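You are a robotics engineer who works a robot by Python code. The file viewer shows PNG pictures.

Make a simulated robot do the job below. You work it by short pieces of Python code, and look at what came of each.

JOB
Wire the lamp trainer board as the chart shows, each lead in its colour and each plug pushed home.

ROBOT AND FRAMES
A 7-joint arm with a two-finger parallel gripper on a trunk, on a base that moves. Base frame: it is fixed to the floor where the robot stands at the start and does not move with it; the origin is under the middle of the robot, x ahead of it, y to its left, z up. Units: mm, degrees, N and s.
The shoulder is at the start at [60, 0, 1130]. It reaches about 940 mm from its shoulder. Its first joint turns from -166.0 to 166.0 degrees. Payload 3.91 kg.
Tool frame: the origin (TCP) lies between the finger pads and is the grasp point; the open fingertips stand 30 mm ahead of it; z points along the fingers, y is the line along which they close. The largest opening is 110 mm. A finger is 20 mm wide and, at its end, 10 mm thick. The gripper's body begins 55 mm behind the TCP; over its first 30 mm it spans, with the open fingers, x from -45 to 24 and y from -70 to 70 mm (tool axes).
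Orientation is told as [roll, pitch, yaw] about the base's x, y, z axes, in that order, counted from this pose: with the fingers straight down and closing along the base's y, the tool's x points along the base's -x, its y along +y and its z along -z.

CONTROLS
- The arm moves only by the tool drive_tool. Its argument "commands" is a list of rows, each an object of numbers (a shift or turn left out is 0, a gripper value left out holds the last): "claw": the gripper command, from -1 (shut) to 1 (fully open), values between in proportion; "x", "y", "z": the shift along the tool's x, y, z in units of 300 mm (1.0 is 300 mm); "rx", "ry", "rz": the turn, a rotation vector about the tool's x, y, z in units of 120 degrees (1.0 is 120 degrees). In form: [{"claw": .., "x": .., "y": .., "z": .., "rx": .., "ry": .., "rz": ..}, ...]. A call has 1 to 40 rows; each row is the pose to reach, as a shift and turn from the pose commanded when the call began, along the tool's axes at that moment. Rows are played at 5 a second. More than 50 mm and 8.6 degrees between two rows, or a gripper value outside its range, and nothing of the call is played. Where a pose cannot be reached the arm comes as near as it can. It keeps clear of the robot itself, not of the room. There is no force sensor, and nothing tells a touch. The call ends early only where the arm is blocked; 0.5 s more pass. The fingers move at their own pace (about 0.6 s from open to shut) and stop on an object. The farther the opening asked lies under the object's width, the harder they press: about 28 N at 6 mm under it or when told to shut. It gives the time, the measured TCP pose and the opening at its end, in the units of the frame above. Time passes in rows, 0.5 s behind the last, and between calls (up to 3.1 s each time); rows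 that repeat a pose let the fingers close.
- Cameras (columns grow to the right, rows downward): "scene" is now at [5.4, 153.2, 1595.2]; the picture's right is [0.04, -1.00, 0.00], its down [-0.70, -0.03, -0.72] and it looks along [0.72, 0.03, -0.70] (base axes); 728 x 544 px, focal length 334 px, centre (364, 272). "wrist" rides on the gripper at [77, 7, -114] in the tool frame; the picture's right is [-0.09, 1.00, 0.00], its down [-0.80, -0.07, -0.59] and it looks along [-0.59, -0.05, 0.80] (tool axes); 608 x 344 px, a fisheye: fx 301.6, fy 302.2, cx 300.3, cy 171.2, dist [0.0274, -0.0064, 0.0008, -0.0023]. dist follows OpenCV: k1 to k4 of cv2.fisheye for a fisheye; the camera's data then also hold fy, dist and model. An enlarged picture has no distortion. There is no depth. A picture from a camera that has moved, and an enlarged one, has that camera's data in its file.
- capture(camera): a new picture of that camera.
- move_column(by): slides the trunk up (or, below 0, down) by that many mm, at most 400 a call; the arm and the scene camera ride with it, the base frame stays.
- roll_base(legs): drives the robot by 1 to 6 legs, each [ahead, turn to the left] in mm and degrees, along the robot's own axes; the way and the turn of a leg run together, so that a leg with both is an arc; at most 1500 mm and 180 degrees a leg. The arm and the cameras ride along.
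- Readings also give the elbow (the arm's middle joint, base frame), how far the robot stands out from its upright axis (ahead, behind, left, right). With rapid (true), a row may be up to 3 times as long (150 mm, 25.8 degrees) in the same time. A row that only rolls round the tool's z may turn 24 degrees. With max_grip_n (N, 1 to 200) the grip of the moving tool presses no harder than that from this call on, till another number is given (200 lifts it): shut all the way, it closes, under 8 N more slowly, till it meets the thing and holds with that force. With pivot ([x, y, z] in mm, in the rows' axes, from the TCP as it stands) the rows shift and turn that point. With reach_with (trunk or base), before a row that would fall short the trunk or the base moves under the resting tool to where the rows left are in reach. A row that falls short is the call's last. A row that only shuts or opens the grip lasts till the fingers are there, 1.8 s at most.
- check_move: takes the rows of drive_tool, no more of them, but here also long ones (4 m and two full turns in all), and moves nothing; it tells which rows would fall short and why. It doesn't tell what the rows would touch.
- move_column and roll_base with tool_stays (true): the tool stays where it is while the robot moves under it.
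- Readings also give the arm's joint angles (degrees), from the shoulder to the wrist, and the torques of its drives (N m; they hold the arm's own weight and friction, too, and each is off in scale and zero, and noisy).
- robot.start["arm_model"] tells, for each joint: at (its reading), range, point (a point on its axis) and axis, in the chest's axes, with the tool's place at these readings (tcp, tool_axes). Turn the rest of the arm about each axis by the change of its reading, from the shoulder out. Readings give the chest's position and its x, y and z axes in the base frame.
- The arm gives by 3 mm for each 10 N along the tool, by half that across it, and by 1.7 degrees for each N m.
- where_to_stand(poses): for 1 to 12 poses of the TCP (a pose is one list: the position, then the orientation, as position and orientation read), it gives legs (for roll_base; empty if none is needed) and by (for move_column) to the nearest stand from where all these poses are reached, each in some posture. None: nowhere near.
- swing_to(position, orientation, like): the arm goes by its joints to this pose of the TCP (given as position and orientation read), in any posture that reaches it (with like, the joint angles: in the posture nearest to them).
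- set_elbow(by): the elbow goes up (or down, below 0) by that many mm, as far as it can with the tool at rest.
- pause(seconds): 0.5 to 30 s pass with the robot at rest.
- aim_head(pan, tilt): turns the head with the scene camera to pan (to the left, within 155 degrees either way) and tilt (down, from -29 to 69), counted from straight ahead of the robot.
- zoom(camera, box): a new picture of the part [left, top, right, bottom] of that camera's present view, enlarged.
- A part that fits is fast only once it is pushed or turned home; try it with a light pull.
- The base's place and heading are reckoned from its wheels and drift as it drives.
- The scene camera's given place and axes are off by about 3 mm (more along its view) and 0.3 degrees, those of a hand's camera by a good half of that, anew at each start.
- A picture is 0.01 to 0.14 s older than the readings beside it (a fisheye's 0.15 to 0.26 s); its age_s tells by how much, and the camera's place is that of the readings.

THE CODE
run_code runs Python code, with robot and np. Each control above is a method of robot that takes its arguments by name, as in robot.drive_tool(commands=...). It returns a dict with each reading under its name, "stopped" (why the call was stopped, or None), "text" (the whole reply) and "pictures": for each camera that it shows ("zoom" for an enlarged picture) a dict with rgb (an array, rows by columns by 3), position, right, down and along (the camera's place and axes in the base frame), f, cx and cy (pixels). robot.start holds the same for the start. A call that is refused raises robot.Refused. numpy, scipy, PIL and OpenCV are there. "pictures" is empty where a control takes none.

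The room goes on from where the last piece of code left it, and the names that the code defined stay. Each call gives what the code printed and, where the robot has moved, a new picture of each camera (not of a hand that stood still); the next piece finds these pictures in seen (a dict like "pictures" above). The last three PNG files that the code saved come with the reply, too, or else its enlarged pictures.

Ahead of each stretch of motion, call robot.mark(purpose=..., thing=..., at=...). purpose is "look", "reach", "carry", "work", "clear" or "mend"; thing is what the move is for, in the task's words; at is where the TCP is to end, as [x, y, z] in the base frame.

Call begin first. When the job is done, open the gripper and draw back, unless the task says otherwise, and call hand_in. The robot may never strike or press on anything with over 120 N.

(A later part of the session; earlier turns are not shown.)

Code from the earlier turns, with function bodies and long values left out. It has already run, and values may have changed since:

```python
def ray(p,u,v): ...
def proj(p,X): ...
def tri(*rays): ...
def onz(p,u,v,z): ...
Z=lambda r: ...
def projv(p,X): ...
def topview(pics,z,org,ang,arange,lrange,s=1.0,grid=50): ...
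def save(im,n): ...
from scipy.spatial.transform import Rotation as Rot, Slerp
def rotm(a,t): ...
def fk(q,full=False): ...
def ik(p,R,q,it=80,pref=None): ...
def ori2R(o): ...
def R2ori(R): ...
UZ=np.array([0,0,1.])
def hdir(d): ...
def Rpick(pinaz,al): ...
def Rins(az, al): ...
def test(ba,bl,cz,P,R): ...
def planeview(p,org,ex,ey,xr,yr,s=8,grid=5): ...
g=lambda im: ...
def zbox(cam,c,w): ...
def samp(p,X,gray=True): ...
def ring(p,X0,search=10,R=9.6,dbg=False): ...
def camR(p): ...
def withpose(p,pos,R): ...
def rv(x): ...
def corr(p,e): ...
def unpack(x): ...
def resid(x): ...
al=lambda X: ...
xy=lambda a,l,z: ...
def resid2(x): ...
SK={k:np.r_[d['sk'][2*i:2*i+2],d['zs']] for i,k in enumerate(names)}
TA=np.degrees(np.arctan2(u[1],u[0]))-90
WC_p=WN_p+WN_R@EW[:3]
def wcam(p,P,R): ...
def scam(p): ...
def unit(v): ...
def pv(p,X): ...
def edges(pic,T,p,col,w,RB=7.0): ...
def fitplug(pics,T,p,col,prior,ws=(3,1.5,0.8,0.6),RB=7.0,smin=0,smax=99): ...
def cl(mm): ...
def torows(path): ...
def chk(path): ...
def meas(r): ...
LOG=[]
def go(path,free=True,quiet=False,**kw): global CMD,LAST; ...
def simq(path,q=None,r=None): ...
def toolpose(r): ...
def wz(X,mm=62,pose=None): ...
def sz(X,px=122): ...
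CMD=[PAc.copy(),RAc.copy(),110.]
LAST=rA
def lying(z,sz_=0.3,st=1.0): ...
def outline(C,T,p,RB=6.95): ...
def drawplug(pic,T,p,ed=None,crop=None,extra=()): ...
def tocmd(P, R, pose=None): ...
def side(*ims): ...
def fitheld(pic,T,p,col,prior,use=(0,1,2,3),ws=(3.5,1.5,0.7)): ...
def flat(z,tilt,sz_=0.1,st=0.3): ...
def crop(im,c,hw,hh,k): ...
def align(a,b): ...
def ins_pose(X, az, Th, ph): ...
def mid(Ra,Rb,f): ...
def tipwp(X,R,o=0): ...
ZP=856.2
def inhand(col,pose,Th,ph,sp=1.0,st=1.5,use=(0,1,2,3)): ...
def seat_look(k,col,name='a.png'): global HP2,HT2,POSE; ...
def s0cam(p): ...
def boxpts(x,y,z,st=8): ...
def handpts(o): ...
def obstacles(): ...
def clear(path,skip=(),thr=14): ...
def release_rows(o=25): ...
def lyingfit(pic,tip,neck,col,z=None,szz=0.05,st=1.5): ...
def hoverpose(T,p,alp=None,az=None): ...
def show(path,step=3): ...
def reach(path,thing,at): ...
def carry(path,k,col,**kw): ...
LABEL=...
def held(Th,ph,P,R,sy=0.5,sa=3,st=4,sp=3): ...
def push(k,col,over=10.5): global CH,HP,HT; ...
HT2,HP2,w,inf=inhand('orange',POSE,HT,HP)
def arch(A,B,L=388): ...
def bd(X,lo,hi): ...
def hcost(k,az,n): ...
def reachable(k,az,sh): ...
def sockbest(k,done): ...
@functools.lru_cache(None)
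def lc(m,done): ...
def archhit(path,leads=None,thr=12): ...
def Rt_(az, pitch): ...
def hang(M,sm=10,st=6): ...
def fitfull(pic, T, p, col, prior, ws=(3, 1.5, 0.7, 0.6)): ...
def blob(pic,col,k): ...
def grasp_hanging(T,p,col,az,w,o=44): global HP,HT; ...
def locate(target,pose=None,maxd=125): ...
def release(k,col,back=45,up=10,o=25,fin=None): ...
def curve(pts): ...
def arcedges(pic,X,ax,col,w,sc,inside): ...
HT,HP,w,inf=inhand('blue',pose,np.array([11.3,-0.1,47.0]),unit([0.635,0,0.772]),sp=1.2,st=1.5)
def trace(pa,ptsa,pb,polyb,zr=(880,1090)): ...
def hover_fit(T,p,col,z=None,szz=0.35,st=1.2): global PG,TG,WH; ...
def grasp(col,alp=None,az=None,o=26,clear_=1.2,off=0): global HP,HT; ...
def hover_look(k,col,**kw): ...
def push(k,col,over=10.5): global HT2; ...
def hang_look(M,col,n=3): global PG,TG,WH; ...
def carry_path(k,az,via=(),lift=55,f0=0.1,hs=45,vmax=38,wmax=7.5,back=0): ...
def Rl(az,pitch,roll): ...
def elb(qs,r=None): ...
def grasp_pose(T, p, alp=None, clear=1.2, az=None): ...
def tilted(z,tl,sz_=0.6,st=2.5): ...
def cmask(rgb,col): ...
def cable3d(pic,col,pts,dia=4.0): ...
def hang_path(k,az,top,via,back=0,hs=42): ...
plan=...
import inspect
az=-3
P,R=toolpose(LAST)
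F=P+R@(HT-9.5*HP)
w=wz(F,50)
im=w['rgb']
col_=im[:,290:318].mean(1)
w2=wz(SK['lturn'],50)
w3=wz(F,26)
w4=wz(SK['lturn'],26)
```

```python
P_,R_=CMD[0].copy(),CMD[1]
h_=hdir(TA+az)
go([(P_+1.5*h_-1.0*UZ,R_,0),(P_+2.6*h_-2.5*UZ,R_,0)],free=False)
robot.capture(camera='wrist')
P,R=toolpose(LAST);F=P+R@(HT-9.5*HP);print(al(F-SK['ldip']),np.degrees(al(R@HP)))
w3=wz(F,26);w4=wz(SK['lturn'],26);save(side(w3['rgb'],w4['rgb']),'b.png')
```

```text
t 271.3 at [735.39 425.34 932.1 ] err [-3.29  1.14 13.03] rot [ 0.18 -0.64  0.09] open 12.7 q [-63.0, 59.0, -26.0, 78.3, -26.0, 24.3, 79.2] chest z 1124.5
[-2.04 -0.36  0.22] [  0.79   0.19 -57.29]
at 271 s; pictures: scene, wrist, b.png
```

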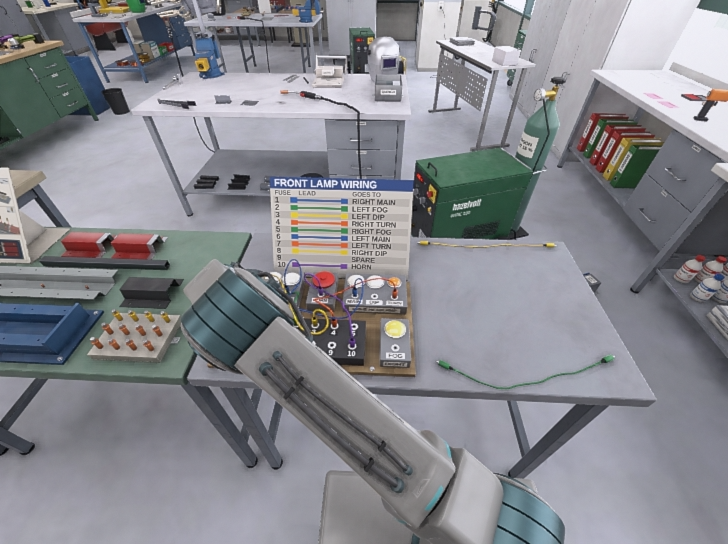

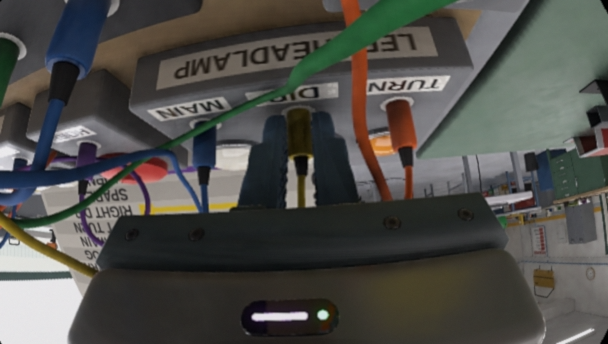

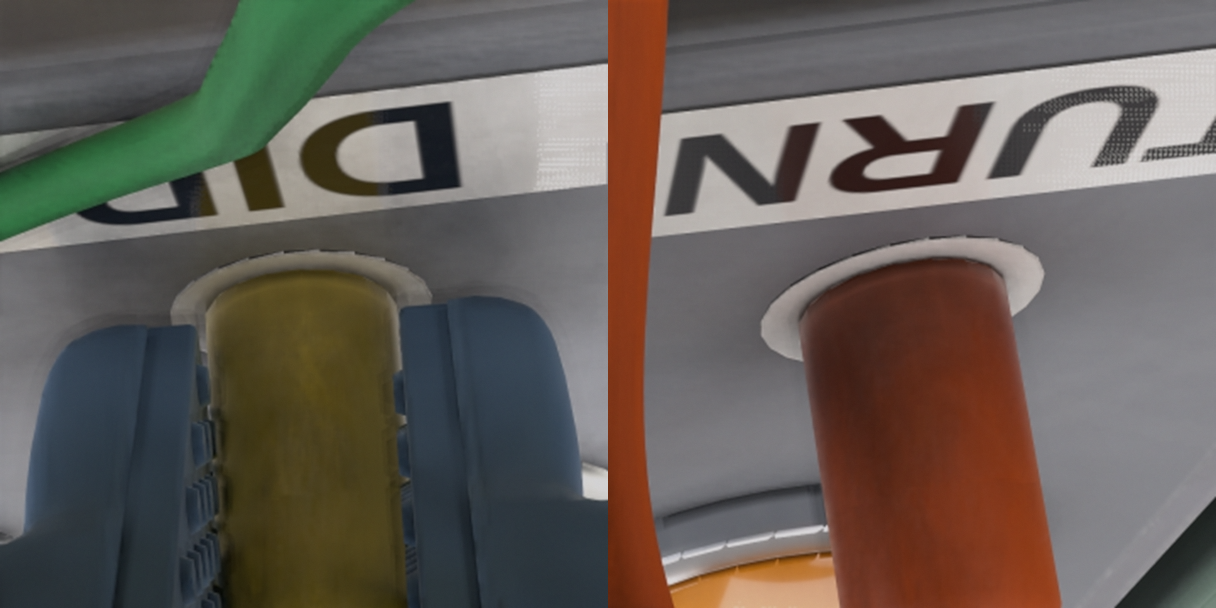

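```python
def release_rows(o=25):
    m=meas(LAST)[0];d=m-CMD[0];dh=d-d[2]*UZ;P=CMD[0]+UZ*(d[2]-0.5)+(dh*(1-1.0/np.linalg.norm(dh)) if np.linalg.norm(dh)>1.5 else 0)
    return [(P,CMD[1],0),(P,CMD[1],0),(P,CMD[1],o),(P+1.0*UZ,CMD[1],o)]
release('ldip','yellow',back=45,up=25)
s=sz(xy(570,-230,ZP),230);save(s['rgb'],'b.png')
```

```text
t 273.4 at [708.87 425.4  991.7 ] err [ 0.92 -1.09 -0.78] rot [ 0.06 -0.03  0.06] open 24.9 q [-65.9, 50.5, -26.1, 83.5, -25.9, 28.2, 77.2] chest z 1123.9
rings [] fix [0. 0. 0.] [0. 0. 0.] rms 0.0
seated: face - socket [-0.09 -1.08 -0.75] tilt [0.8  0.51] [0.04, -0.05, -0.03, 0.04]
at 273 s; pictures: scene, wrist, a.png, b.png
```

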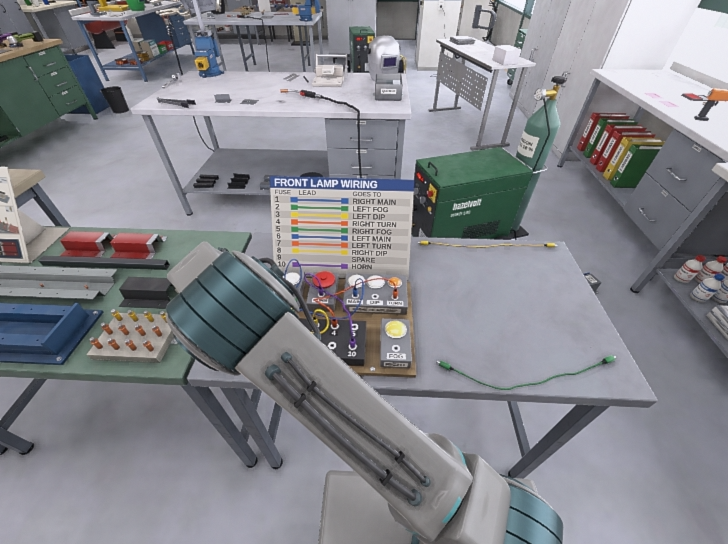

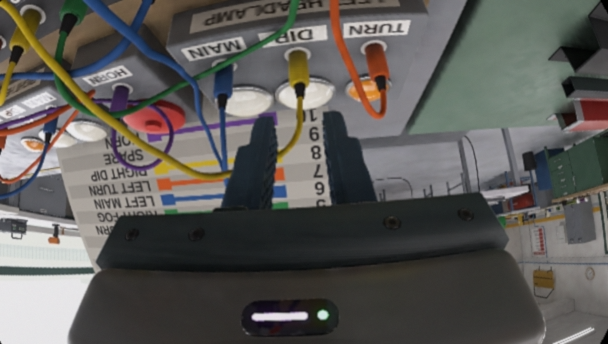

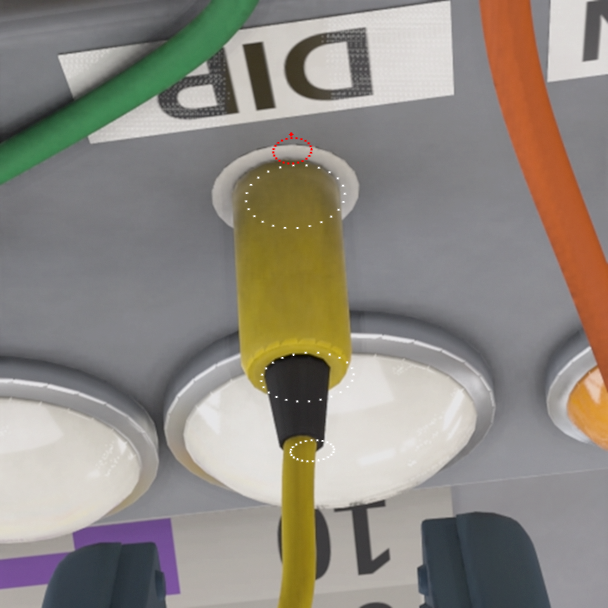

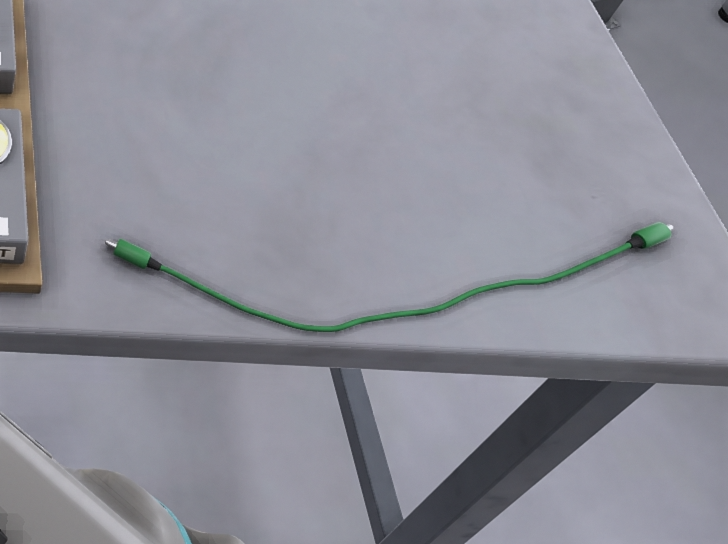

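```python
X=onz(s,133,253,ZP);X2=onz(s,652,235,ZP);print(al(X),al(X2))
s=sz(X,122);s2=sz(X2,122);save(side(s['rgb'],s2['rgb']),'a.png')
print(LAST.keys());print(LAST['text'])
```

```text
[577.4  -53.67 856.2 ] [ 613.78 -464.53  856.2 ]
dict_keys(['stopped', 'text', 'time_s', 'position', 'orientation', 'opening', 'joint angles', 'joint torques', 'elbow', "joints allow a turn about the tool's z of", 'trunk travel left (down, up)', 'robot x, y, heading', 'stands out', 'chest position', 'chest axes', 'head pan, tilt', 'pictures'])
time_s: 273.4
position: [483.9, 670.3, 991.7]
orientation: [0.1, -39.2, 20.2]
opening: 24.9
joint angles: [-65.9, 50.5, -26.1, 83.5, -25.9, 28.2, 77.2]
joint torques: [0.82, -19.09, -4.25, -8.81, -0.05, -0.21, -0.13]
elbow: [211.1, 368.8, 1341.0]
joints allow a turn about the tool's z of: [150.0, -270.0]
trunk travel left (down, up): [-569.0, 41.0]
robot x, y, heading: [138.1, 32.3, 23.7]
stands out: [603.0, 250.0, 508.0, 258.0]
chest position: [139.7, 31.0, 1123.9]
chest axes: [[0.9136, 0.4066, -0.0002], [-0.4066, 0.9136, -0.0005], [0.0, 0.0005, 1.0]]
head pan, tilt: [2.1, 44.2]
at 273 s; pictures: a.png
```

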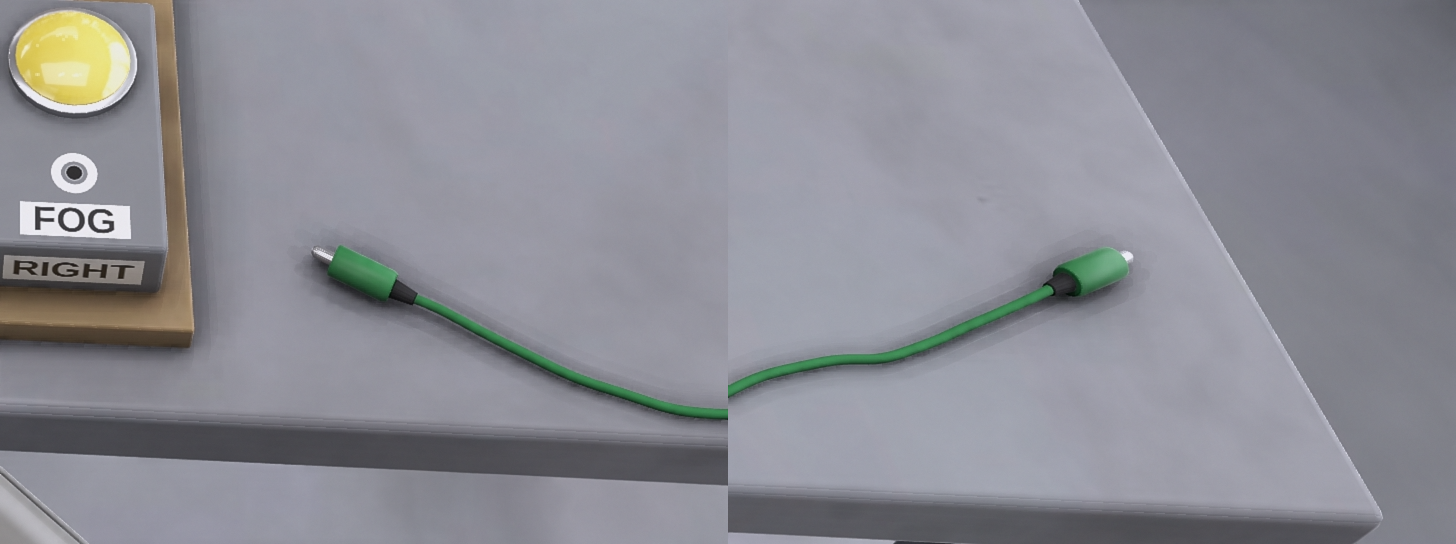

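```python
To,po=lyingfit(s,(312,248),(416,299),'green');Tr,pr=lyingfit(s2,(405,254),(320,290),'green')
save(side(drawplug(s,To,po),drawplug(s2,Tr,pr)),'a.png')
H,RG=hoverpose(To,po);print(al(H),np.degrees(np.arctan2(al(po)[1],al(po)[0])))
R1=CMD[1];print(np.degrees(Rot.from_matrix(RG@R1.T).magnitude()), al(Rot.from_matrix(RG@R1.T).as_rotvec(degrees=True)))
path=plan([(xy(660,400,1065),mid(R1,RG,0.1),26),(xy(590,200,1075),mid(R1,RG,0.45),26),(xy(555,0,1010),mid(R1,RG,0.85),26),(H+30*UZ,RG,26),(H,RG,26)])
clear(path);archhit(path,[1,2,6,7,10]);show(path,2)
```

```text
plug [586.69 -33.18 855.93] [ 0.48  0.88 -0.01] 79 49 0.103
plug [ 622.04 -483.56  855.57] [ 0.41 -0.91 -0.03] 75 38 0.171
[560.84 -80.67 918.35] 61.43375977141379
135.36261327334896 [ 89.63  50.18 -88.15]
close: {}
arches: {} of 23
23 rows: every row is in reach
[[-66.  48. -25.  85. -27.  29.  79.   0.]
 [-65.  38. -22.  90. -26.  33.  82.   0.]
 [-62.  29. -19. 102. -21.  30.  90.   0.]
 [-54.  19. -16. 115. -14.  23.  91.   0.]
 [-37.  11.  -7. 126.   3.  18.  79.   0.]
 [-17.   7.   3. 133.  34.  19.  53.   0.]
 [ -4.   6.   3. 139.  61.  25.  29.   0.]
 [  6.  10.  -1. 143.  74.  35.  17.   0.]
 [ 16.  19.  -6. 142.  77.  46.  12.   0.]
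 [ 27.  30.  -7. 137.  76.  54.  12.   0.]
 [ 31.  38.  -5. 135.  80.  54.   9.   0.]
 [ 32.  39.  -3. 135.  80.  52.   7.   0.]]
at 273 s; pictures: scene, wrist, a.png
```

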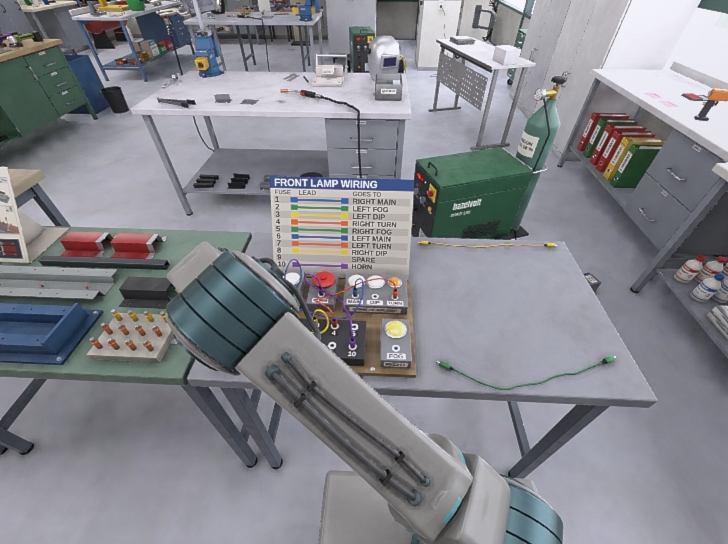

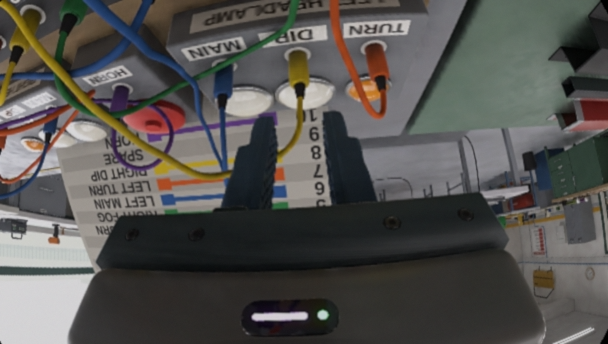

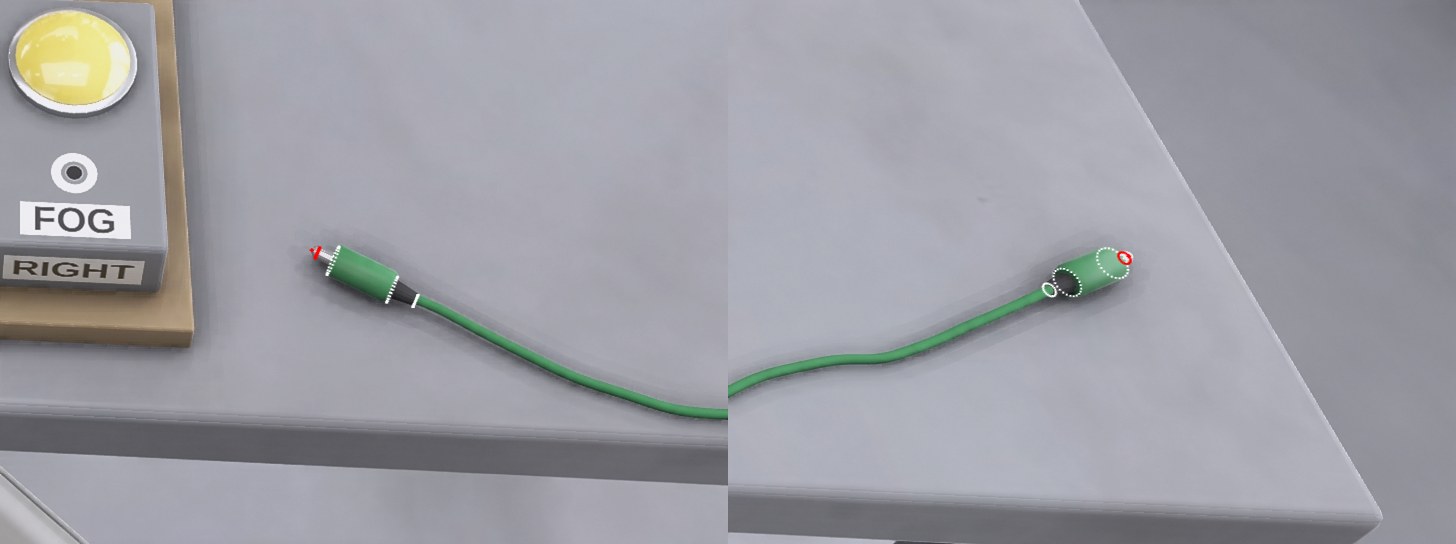

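```python
G,RG=grasp_pose(To,po);Th,ph=RG.T@(To-G),RG.T@po;print(Th,ph)
def simcarry(G,RG,Th,ph,k,az,via,lift=55,hs=45,pre=(),leads=(1,2,6,7,10,4),step=3,back=0):
    global HT,HP
    keep=(list(CMD),HT,HP);CMD[0],CMD[1],CMD[2]=G,RG,0;HT,HP=Th,ph
    try:
        p=carry_path(k,az,via=via,lift=lift,hs=hs,back=back);Pe,Re=ins_pose(SK[k]-9.5*UZ,az,HT,HP);p=p+[(Pe,Re,0)]
    finally:
        CMD[0],CMD[1],CMD[2]=keep[0];HT,HP=keep[1],keep[2]
    print('az',az,len(p));clear(p,skip=('table',));archhit(p,list(leads));qs=simq(list(pre)+[(G,RG,0)]+p)[len(pre):];print(qs[::-1][::step][::-1].round(0));return p
for az in (-50,-65):
    p_=simcarry(G,RG,Th,ph,'rfog',az,[(xy(620,20,975),0.55)],pre=path)
```

```text
[11.45  0.   46.98] [ 0.63 -0.    0.77]
az -50 21
close: {('fing', 'rfog'): (4.6, 20), ('fing', 'rdome'): (12.0, 20)}
arches: {(10, 'body'): (20, 20)} of 21
[[ 33.  46.  -0. 133.  86.  50.   1.   0.]
 [ 28.  31.  -1. 136.  76.  43.  11.   0.]
 [ 13.  18.  -2. 134.  56.  30.  31.   0.]
 [-10.  14. -11. 131.  21.  22.  65.   0.]
 [-41.  16. -28. 132. -18.  21. 101.   0.]
 [-66.  25. -40. 133. -40.  26. 123.   0.]
 [-74.  38. -45. 133. -42.  20. 126.   0.]
 [-75.  45. -47. 133. -33.  15. 121.   0.]]
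az -65 20
close: {('fing', 'rfog'): (4.6, 19), ('fing', 'rdome'): (11.1, 19)}
arches: {(10, 'body'): (16, 19)} of 20
[[ 31.  38.  -0. 135.  81.  46.   7.   0.]
 [ 16.  21.  -2. 135.  61.  33.  31.   0.]
 [ -9.  15. -11. 130.  23.  26.  71.   0.]
 [-37.  18. -24. 128. -13.  28. 107.   0.]
 [-58.  27. -32. 127. -32.  36. 126.   0.]
 [-65.  37. -36. 126. -33.  34. 129.   0.]
 [-67.  43. -39. 125. -27.  29. 125.   0.]]
at 273 s; pictures: none, as the robot has not moved
```

```python
H,RG=hoverpose(To,po)
path=plan([(xy(655,405,1065),mid(R1,RG,0.1),26),(xy(590,210,1080),mid(R1,RG,0.45),26),(xy(555,0,1010),mid(R1,RG,0.85),26),(H+30*UZ,RG,26),(H,RG,26)])
r=reach(path,'second green lead, first plug',grasp_pose(To,po)[0])
robot.capture(camera='wrist');hover_fit(To,po,'green')
s=sz(xy(680,280,930),300);save(s['rgb'],'b.png')
```

```text
t 278.2 at [559.16 -81.41 919.  ] err [-1.68 -0.74  0.65] rot [-0.08  0.27  0.49] open 24.9 q [17.3, 41.2, -19.2, 134.5, 84.3, 62.8, 6.1] chest z 1124.4
hover fit [585.04 -33.99 854.5 ] [ 0.47  0.88 -0.01] [0.02, 0.02, -0.03, 0.17] [11, 11, 11, 58]
at 278 s; pictures: scene, wrist, a.png, b.png
```

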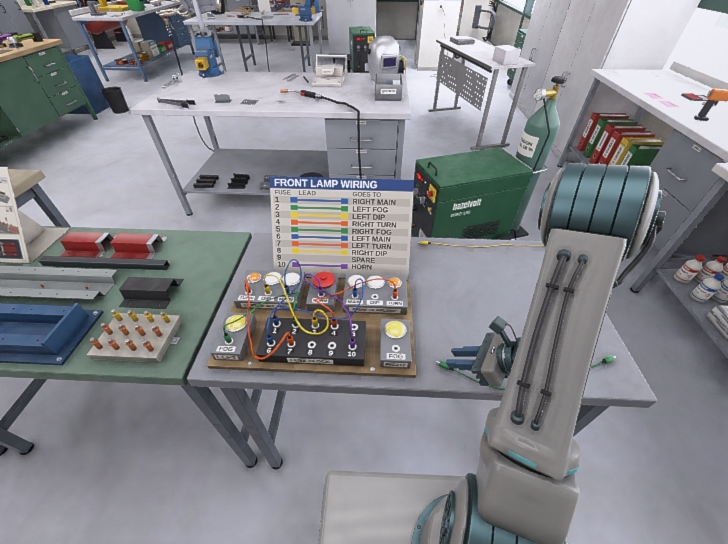

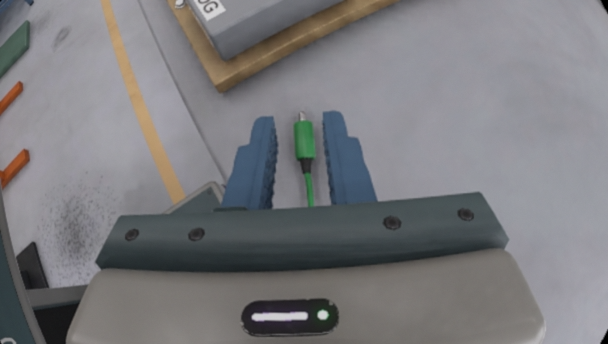

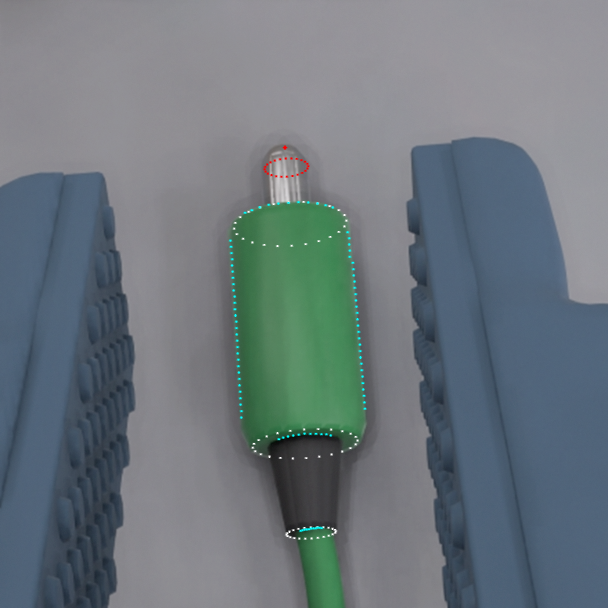

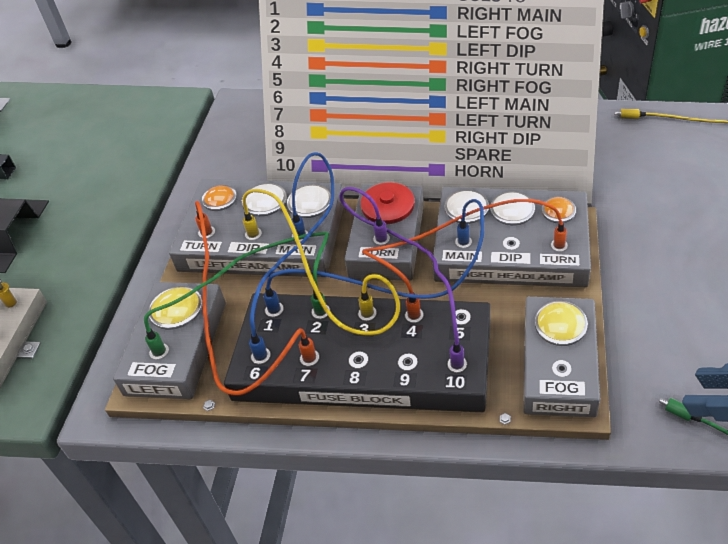

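```python
grasp('green')
```

```text
t 279.8 at [565.46 -71.28 875.6 ] err [-0.47  0.51  0.28] rot [ 0.03 -0.08 -0.  ] open 12.7 q [17.8, 48.4, -16.2, 132.4, 90.2, 62.3, 0.2] chest z 1124.9
in hand [11.42 -0.13 46.55] [ 0.64 -0.    0.77] moved [-0.14 -0.03 -0.33] [-0.01, 0.02, -0.02, 0.09] [11, 11, 11, 13]
at 280 s; pictures: scene, wrist, a.png
```

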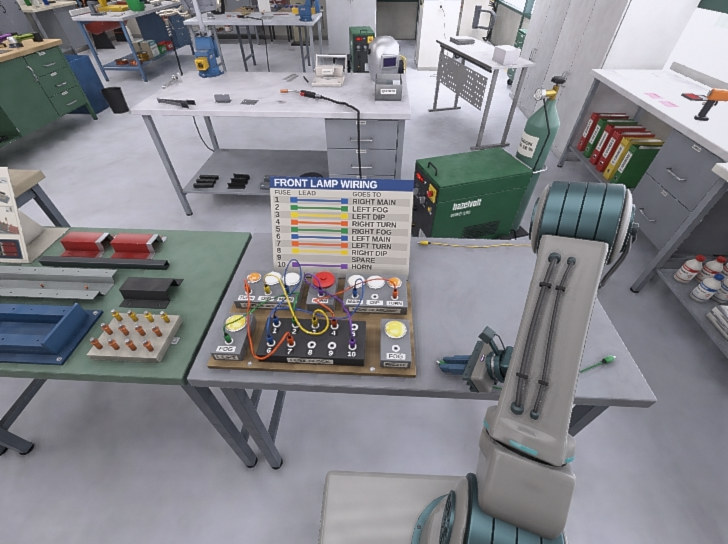

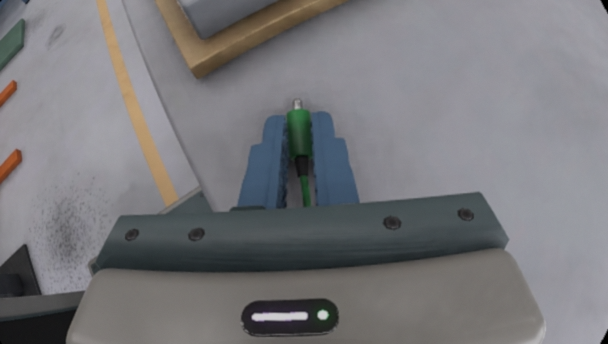

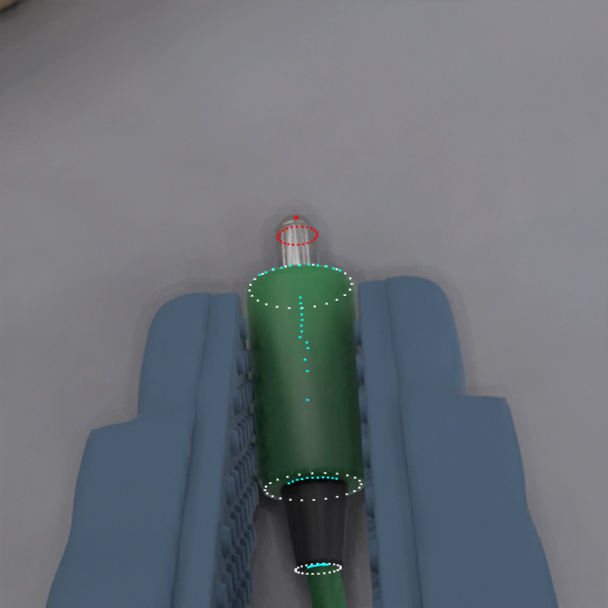

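```python
az=-48
path=carry_path('rfog',az,via=[(xy(635,15,965),0.55)],lift=50,hs=45)
clear(path);archhit(path,[1,4,10]);print(chk(path))
carry(path,'rfog','green')
```

```text
close: {('fing', 'table'): (11.4, 0)}
arches: {} of 20
20 rows: every row is in reach
every row is in reach
t 284.2 at [576.85  84.22 949.8 ] err [ 1.14 -0.45 -0.31] rot [-0.04  0.12 -0.17] open 12.6 q [-84.9, 50.4, -59.7, 133.6, 8.0, 12.9, 79.5] chest z 1124.9
rings [('rfog', 9.4, 60), ('f5', 9.56, 44)] fix [1.96 2.2  0.47] [ 0.17  0.09 -0.04] rms 0.75
in hand [11.52 -0.11 46.39] [ 0.65 -0.    0.76] moved [ 0.1   0.02 -0.16] [-0.02, 0.02, -0.02, 0.08] [11, 11, 11, 1]
tip - socket [0.48 1.14 8.43] tilt [-0.37  0.33]
at 284 s; pictures: scene, wrist, a.png
```

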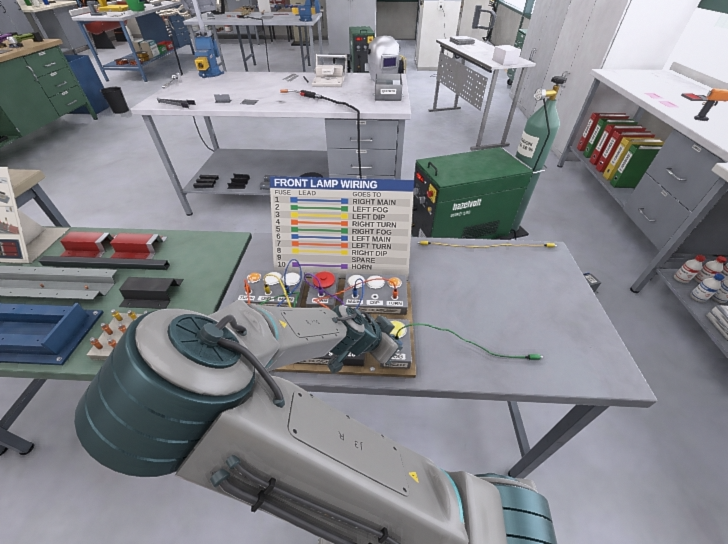

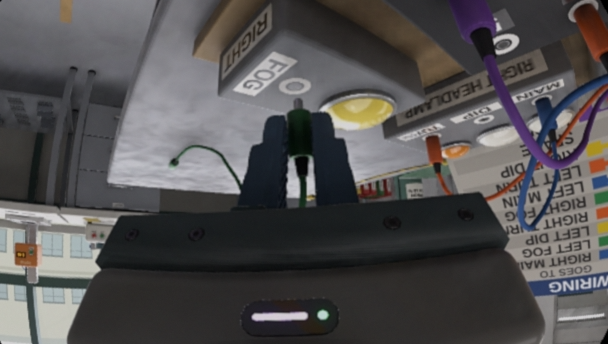

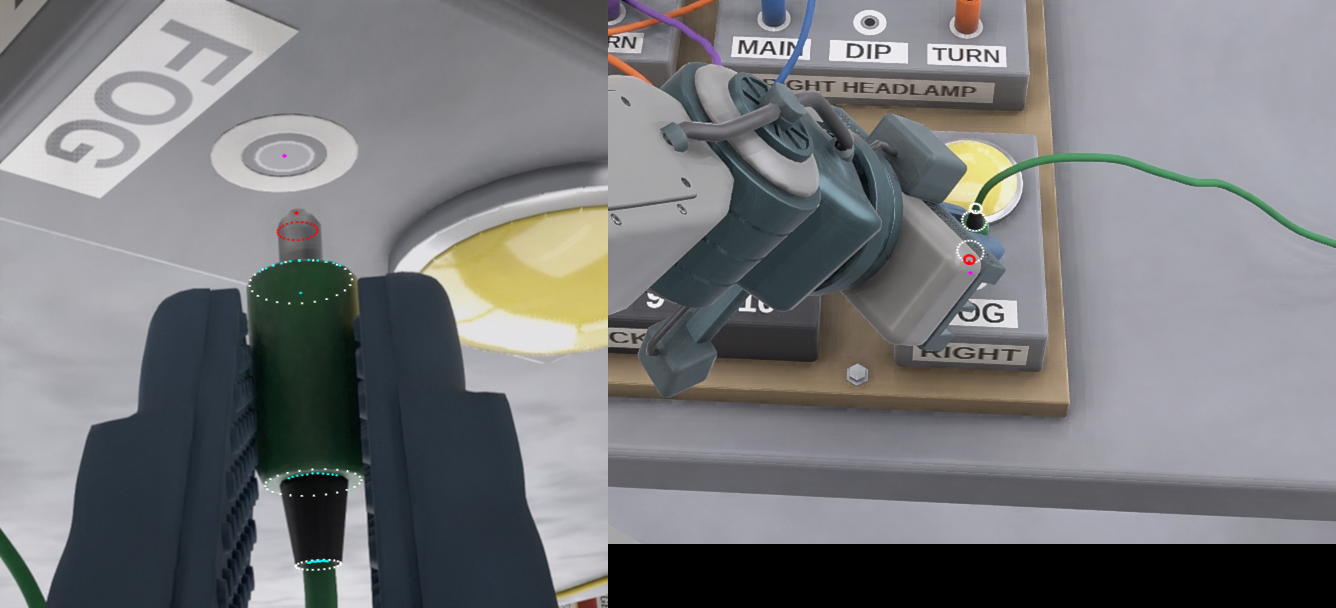

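```python
hover_look('rfog','green')
P,R=POSE;T=P+R@HT2;p=R@HP2
s=sz(T-40*p,50)
for k in ('rdip',):
    s2=sz(SK[k],50);o=ring(s2,SK[k],4);print(k,al(onz(s2,*o['uv'],SK[k][2])-SK[k]),o['r'])
save(drawplug(s,T,p,extra=[SK['rfog']]),'b.png')
```

```text
rings [('rfog', 9.4, 60), ('f5', 9.57, 44)] fix [1.96 2.21 0.47] [ 0.17  0.09 -0.04] rms 0.74
in hand [11.56 -0.11 46.35] [ 0.65 -0.    0.76] moved [ 0.14  0.02 -0.2 ] [-0.01, 0.01, -0.03, None] [11, 11, 11, 0]
tip - socket [0.44 1.18 8.44] tilt [-0.41  0.38]
rdip [-0.44 -0.46  0.  ] 9.4666077904695
at 284 s; pictures: a.png, b.png
```

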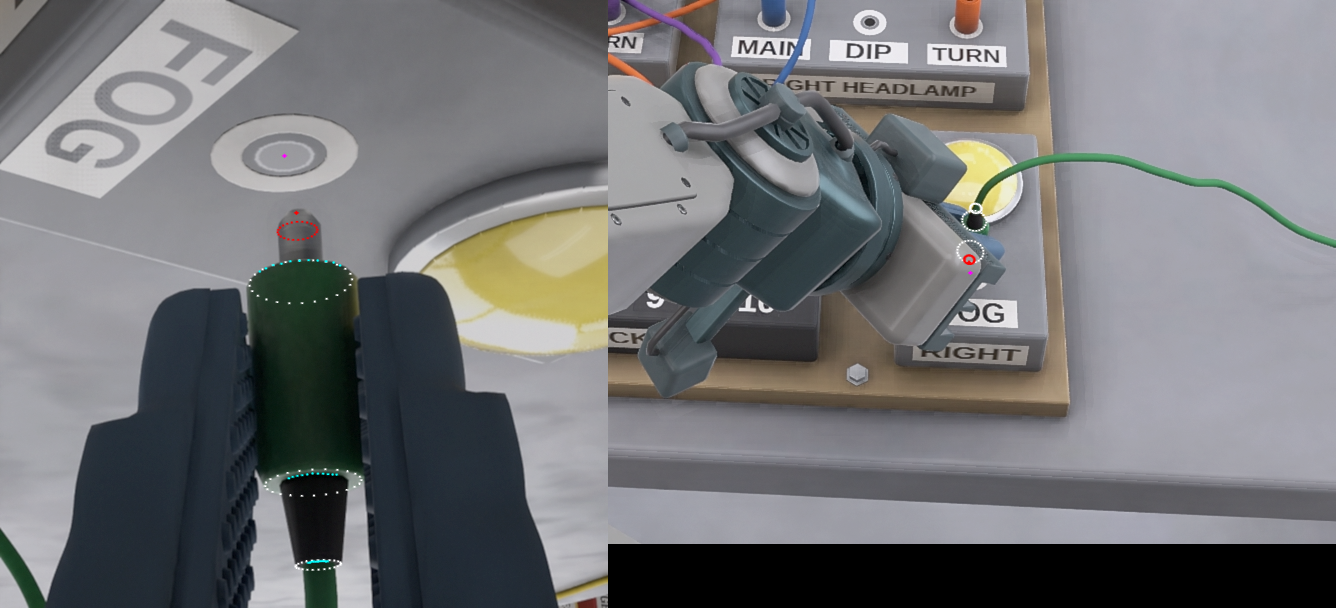

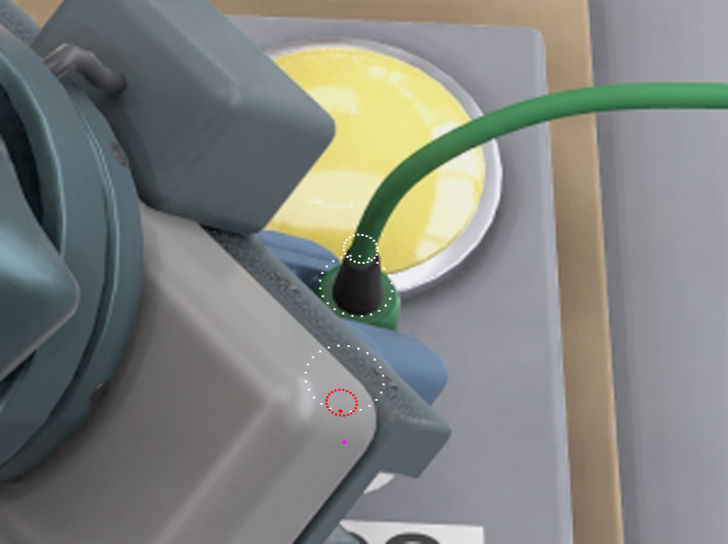

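```python
def push(k,col,over=12.5,fw=2.2):
    global HT,HP,CH,HT2
    HT2=HT2+0.6*unit(WC_p-HT2)
    P,R=POSE;T=P+R@HT2;d=SK[k]-T;HT,HP=HT2,HP2
    Rn=align(R@HP,-UZ);Rc=Rn@CMD[1] if np.degrees(np.arccos(-(R@HP)[2]))>1.2 else CMD[1]
    base=CMD[0]+CMD[1]@HT+d-Rc@HT;CH=base-9.5*UZ
    h0=min(3.5,-d[2]-0.5);hd=unit(Rc[:,2]*[1,1,0])
    hs=[(h0,0),(1.0,0),(-2.5,0),(-7,0),(-12,0.25),(-9.5-over*0.65,0.6),(-9.5-over,1)]
    robot.mark(purpose='work',thing=col+' plug into '+LABEL[k],at=CH.round().tolist())
    go([(base+h*UZ+f*fw*hd,Rc,0) for h,f in hs],free=False);robot.capture(camera='wrist');seat_look(k,col)
push('rfog','green')
```

```text
t 285.8 at [576.25  83.06 929.6 ] err [-1.17  1.76 10.3 ] rot [-0.77 -1.19 -0.13] open 12.8 q [-83.7, 54.0, -57.2, 133.5, 9.8, 9.9, 80.7] chest z 1125.2
rings [] fix [0. 0. 0.] [0. 0. 0.] rms 0.0
in hand [11.46 -0.11 46.22] [ 0.65 -0.    0.76] moved [-0.33 -0.02  0.42] [0.02, 0.02, -0.02, -0.08] [11, 11, 11, 1]
front face - socket [-1.22 -2.79 -1.97] tilt [ 0.77 -0.33] torques [1.77, -6.87, 3.5, 1.92, 0.63, 1.28, -0.04]
at 286 s; pictures: scene, wrist, a.png
```

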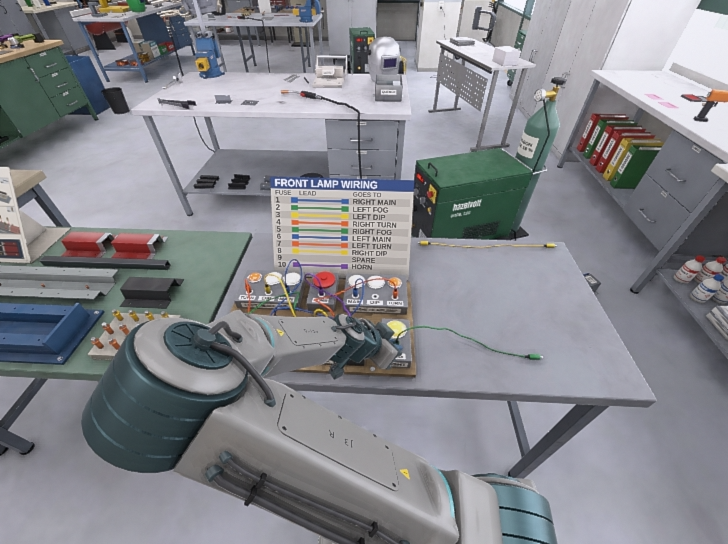

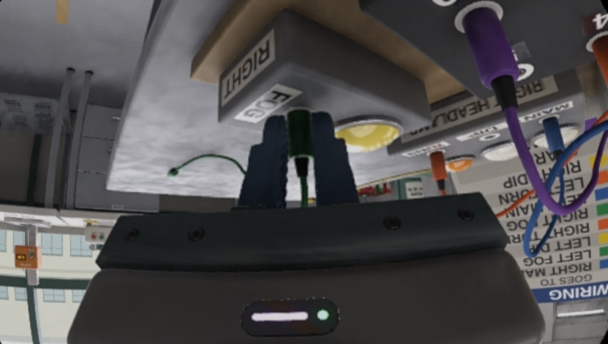

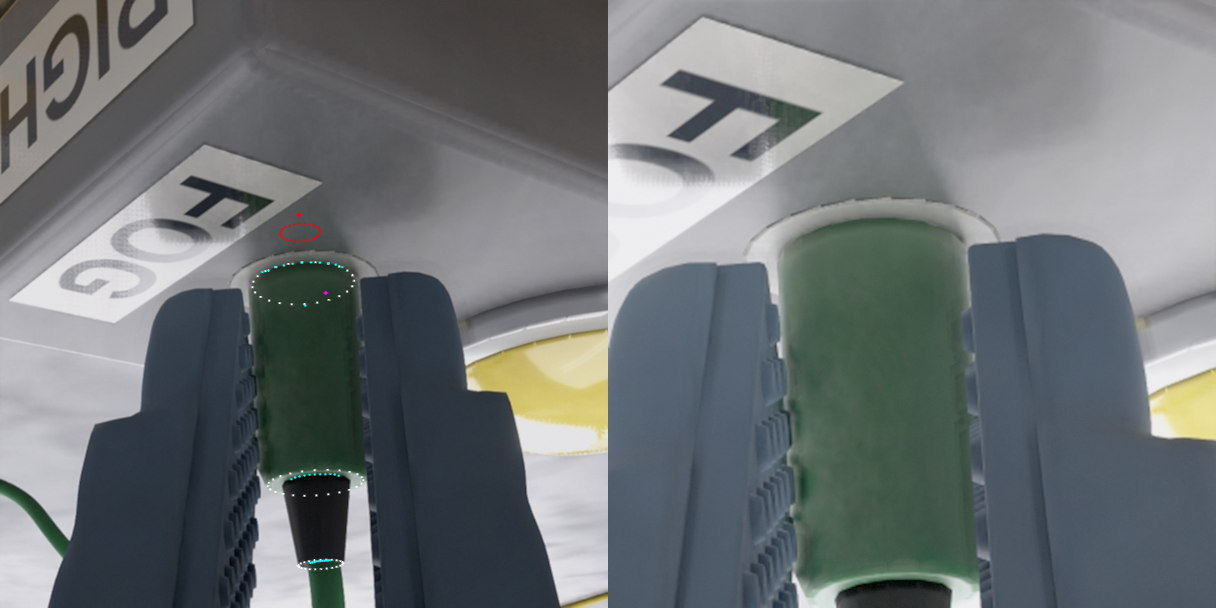

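```python
release('rfog','green',back=45,up=20)
sa=robot.capture(camera='scene')['pictures']['scene'];X=onz(scam(sa) if False else sa,534,357,ZP);s=sz(X,122);save(s['rgb'],'b.png');print(al(X))
```

```text
t 287.9 at [558.63 105.41 985.4 ] err [1.14 1.7  0.79] rot [0.27 0.05 0.07] open 25.6 q [-93.7, 47.1, -66.1, 134.0, 7.3, 19.7, 79.9] chest z 1125.4
rings [('f5', 9.59, 60)] fix [ 1.03  1.46 -0.82] [-0.   -0.03  0.01] rms 0.28
seated: face - socket [-0.23 -0.46  0.21] tilt [0.12 0.48] [-0.0, -0.01, -0.04, 0.08]
[ 613.29 -275.27  856.2 ]
at 288 s; pictures: scene, wrist, a.png, b.png
```

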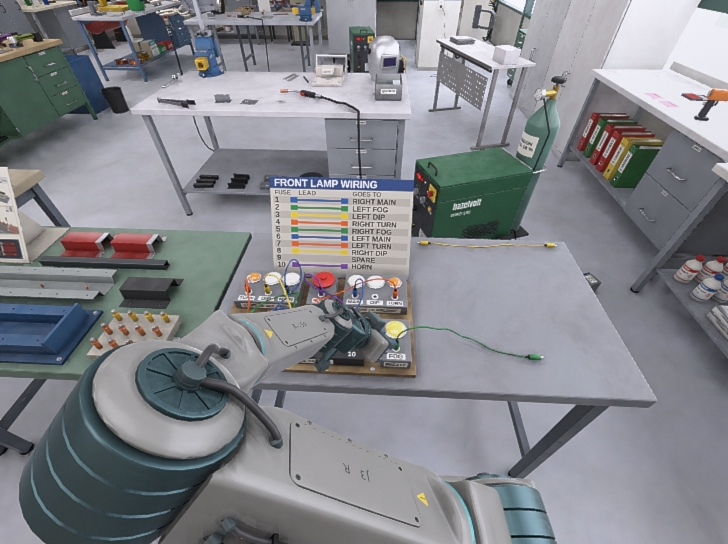

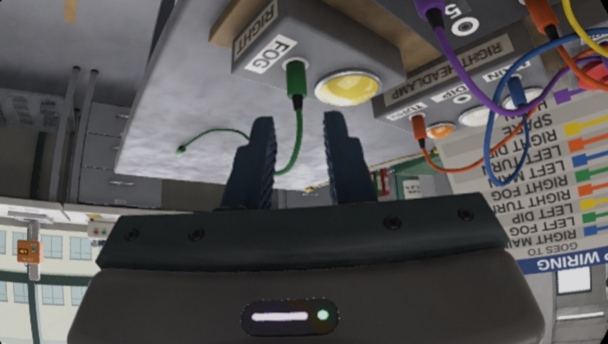

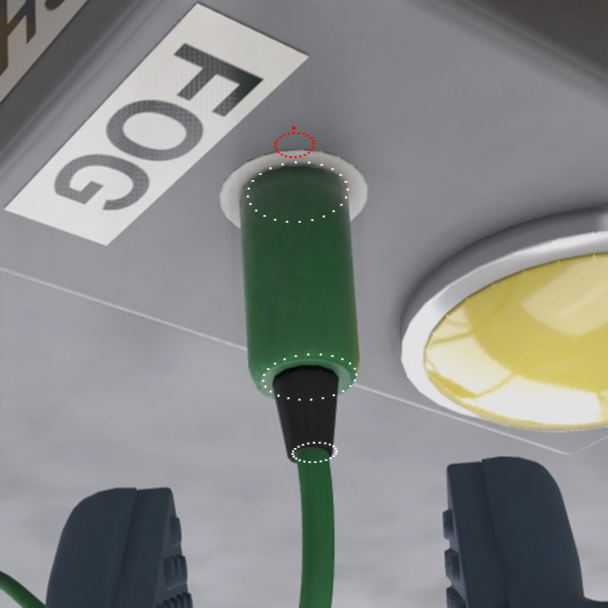

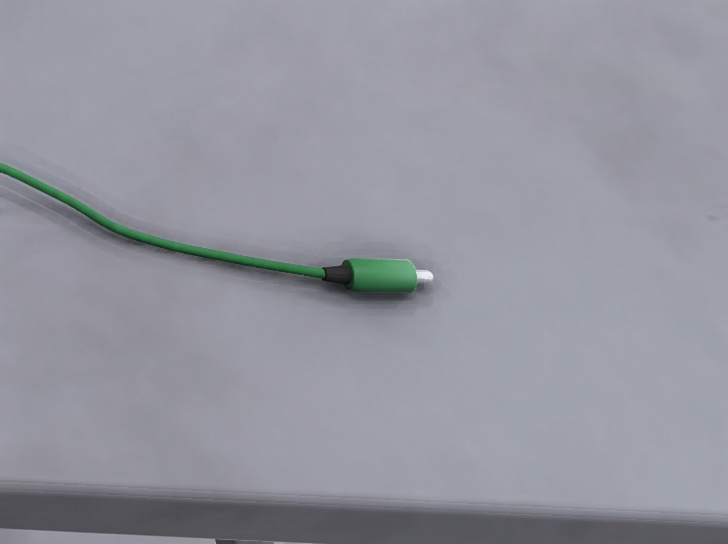

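```python
To,po=lyingfit(s,(434,276),(323,273),'green')
WF5=wz(SK['f5']+45*UZ,200);save(WF5['rgb'],'a.png')
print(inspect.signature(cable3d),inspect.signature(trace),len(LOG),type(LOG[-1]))
H,RG=hoverpose(To,po);R1=CMD[1];print(al(H),np.degrees(Rot.from_matrix(RG@R1.T).magnitude()), al(Rot.from_matrix(RG@R1.T).as_rotvec(degrees=True)))
path=plan([(xy(570,70,1045),mid(R1,RG,0.12),26),(xy(610,-100,1045),mid(R1,RG,0.6),26),(H+35*UZ,RG,26),(H,RG,26)])
clear(path);archhit(path,[1,10]);show(path,2)
```

```text
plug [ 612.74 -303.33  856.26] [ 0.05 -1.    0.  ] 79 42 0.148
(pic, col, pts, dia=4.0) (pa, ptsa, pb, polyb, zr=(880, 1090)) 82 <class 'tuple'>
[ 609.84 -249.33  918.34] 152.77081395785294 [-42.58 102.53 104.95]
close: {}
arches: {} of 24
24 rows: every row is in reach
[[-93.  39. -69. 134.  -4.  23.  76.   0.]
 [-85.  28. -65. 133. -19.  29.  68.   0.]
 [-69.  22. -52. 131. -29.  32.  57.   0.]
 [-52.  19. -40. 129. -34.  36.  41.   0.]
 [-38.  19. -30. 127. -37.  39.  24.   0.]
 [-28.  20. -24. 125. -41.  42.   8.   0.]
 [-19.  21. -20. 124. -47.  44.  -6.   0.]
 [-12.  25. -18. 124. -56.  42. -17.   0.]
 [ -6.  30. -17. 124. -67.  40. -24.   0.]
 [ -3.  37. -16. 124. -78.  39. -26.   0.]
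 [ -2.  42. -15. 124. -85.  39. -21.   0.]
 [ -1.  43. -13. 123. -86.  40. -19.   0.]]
at 288 s; pictures: scene, wrist, a.png
```

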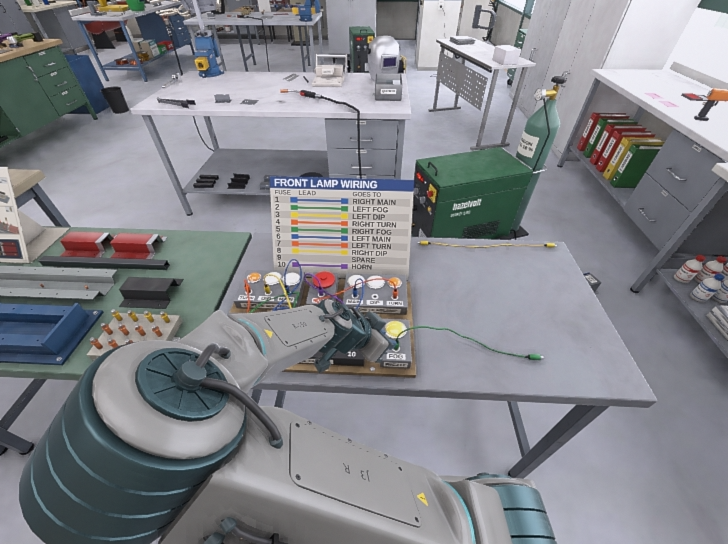

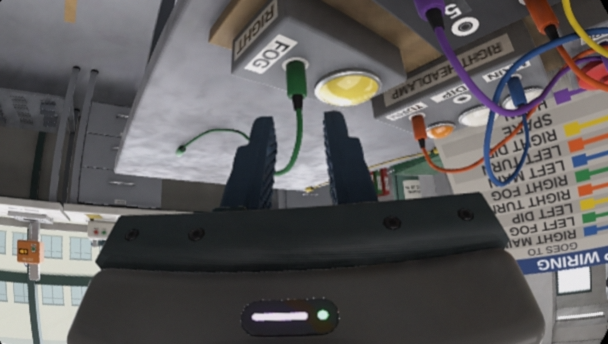

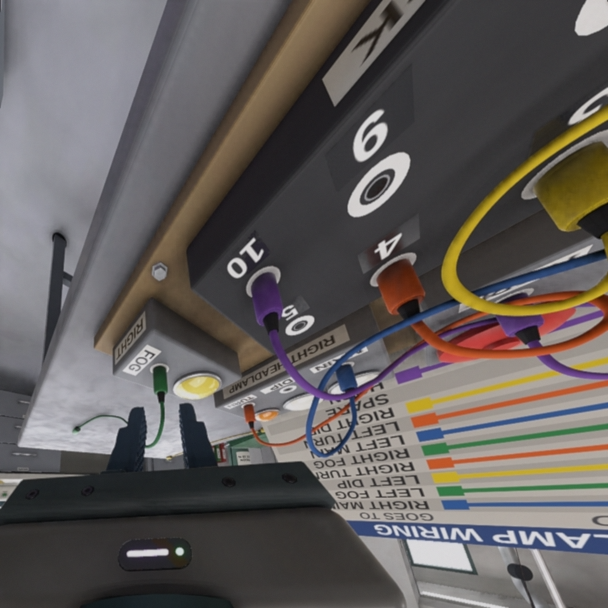

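```python
WF5=wz(SK['f5']+45*UZ,120)
path=plan([(xy(565,75,1045),mid(R1,RG,0.12),26),(xy(600,-100,1045),mid(R1,RG,0.6),26),(H+35*UZ,RG,26),(H,RG,26)])
r=reach(path,'second green lead, second plug',grasp_pose(To,po)[0])
robot.capture(camera='wrist');hover_fit(To,po,'green')
SF5=sz(SK['f5']+45*UZ,130);save(side(WF5['rgb'],SF5['rgb']),'b.png')
```

```text
t 293.2 at [ 609.49 -250.53  918.2 ] err [-0.34 -1.2  -0.14] rot [0.19 0.14 0.06] open 25.6 q [-29.3, 56.5, -47.8, 123.1, -55.8, 14.0, -38.8] chest z 1125.7
hover fit [ 609.71 -305.52  854.98] [ 0.01 -1.   -0.  ] [0.01, -0.01, -0.01, 0.17] [11, 11, 11, 58]
at 293 s; pictures: scene, wrist, a.png, b.png
```

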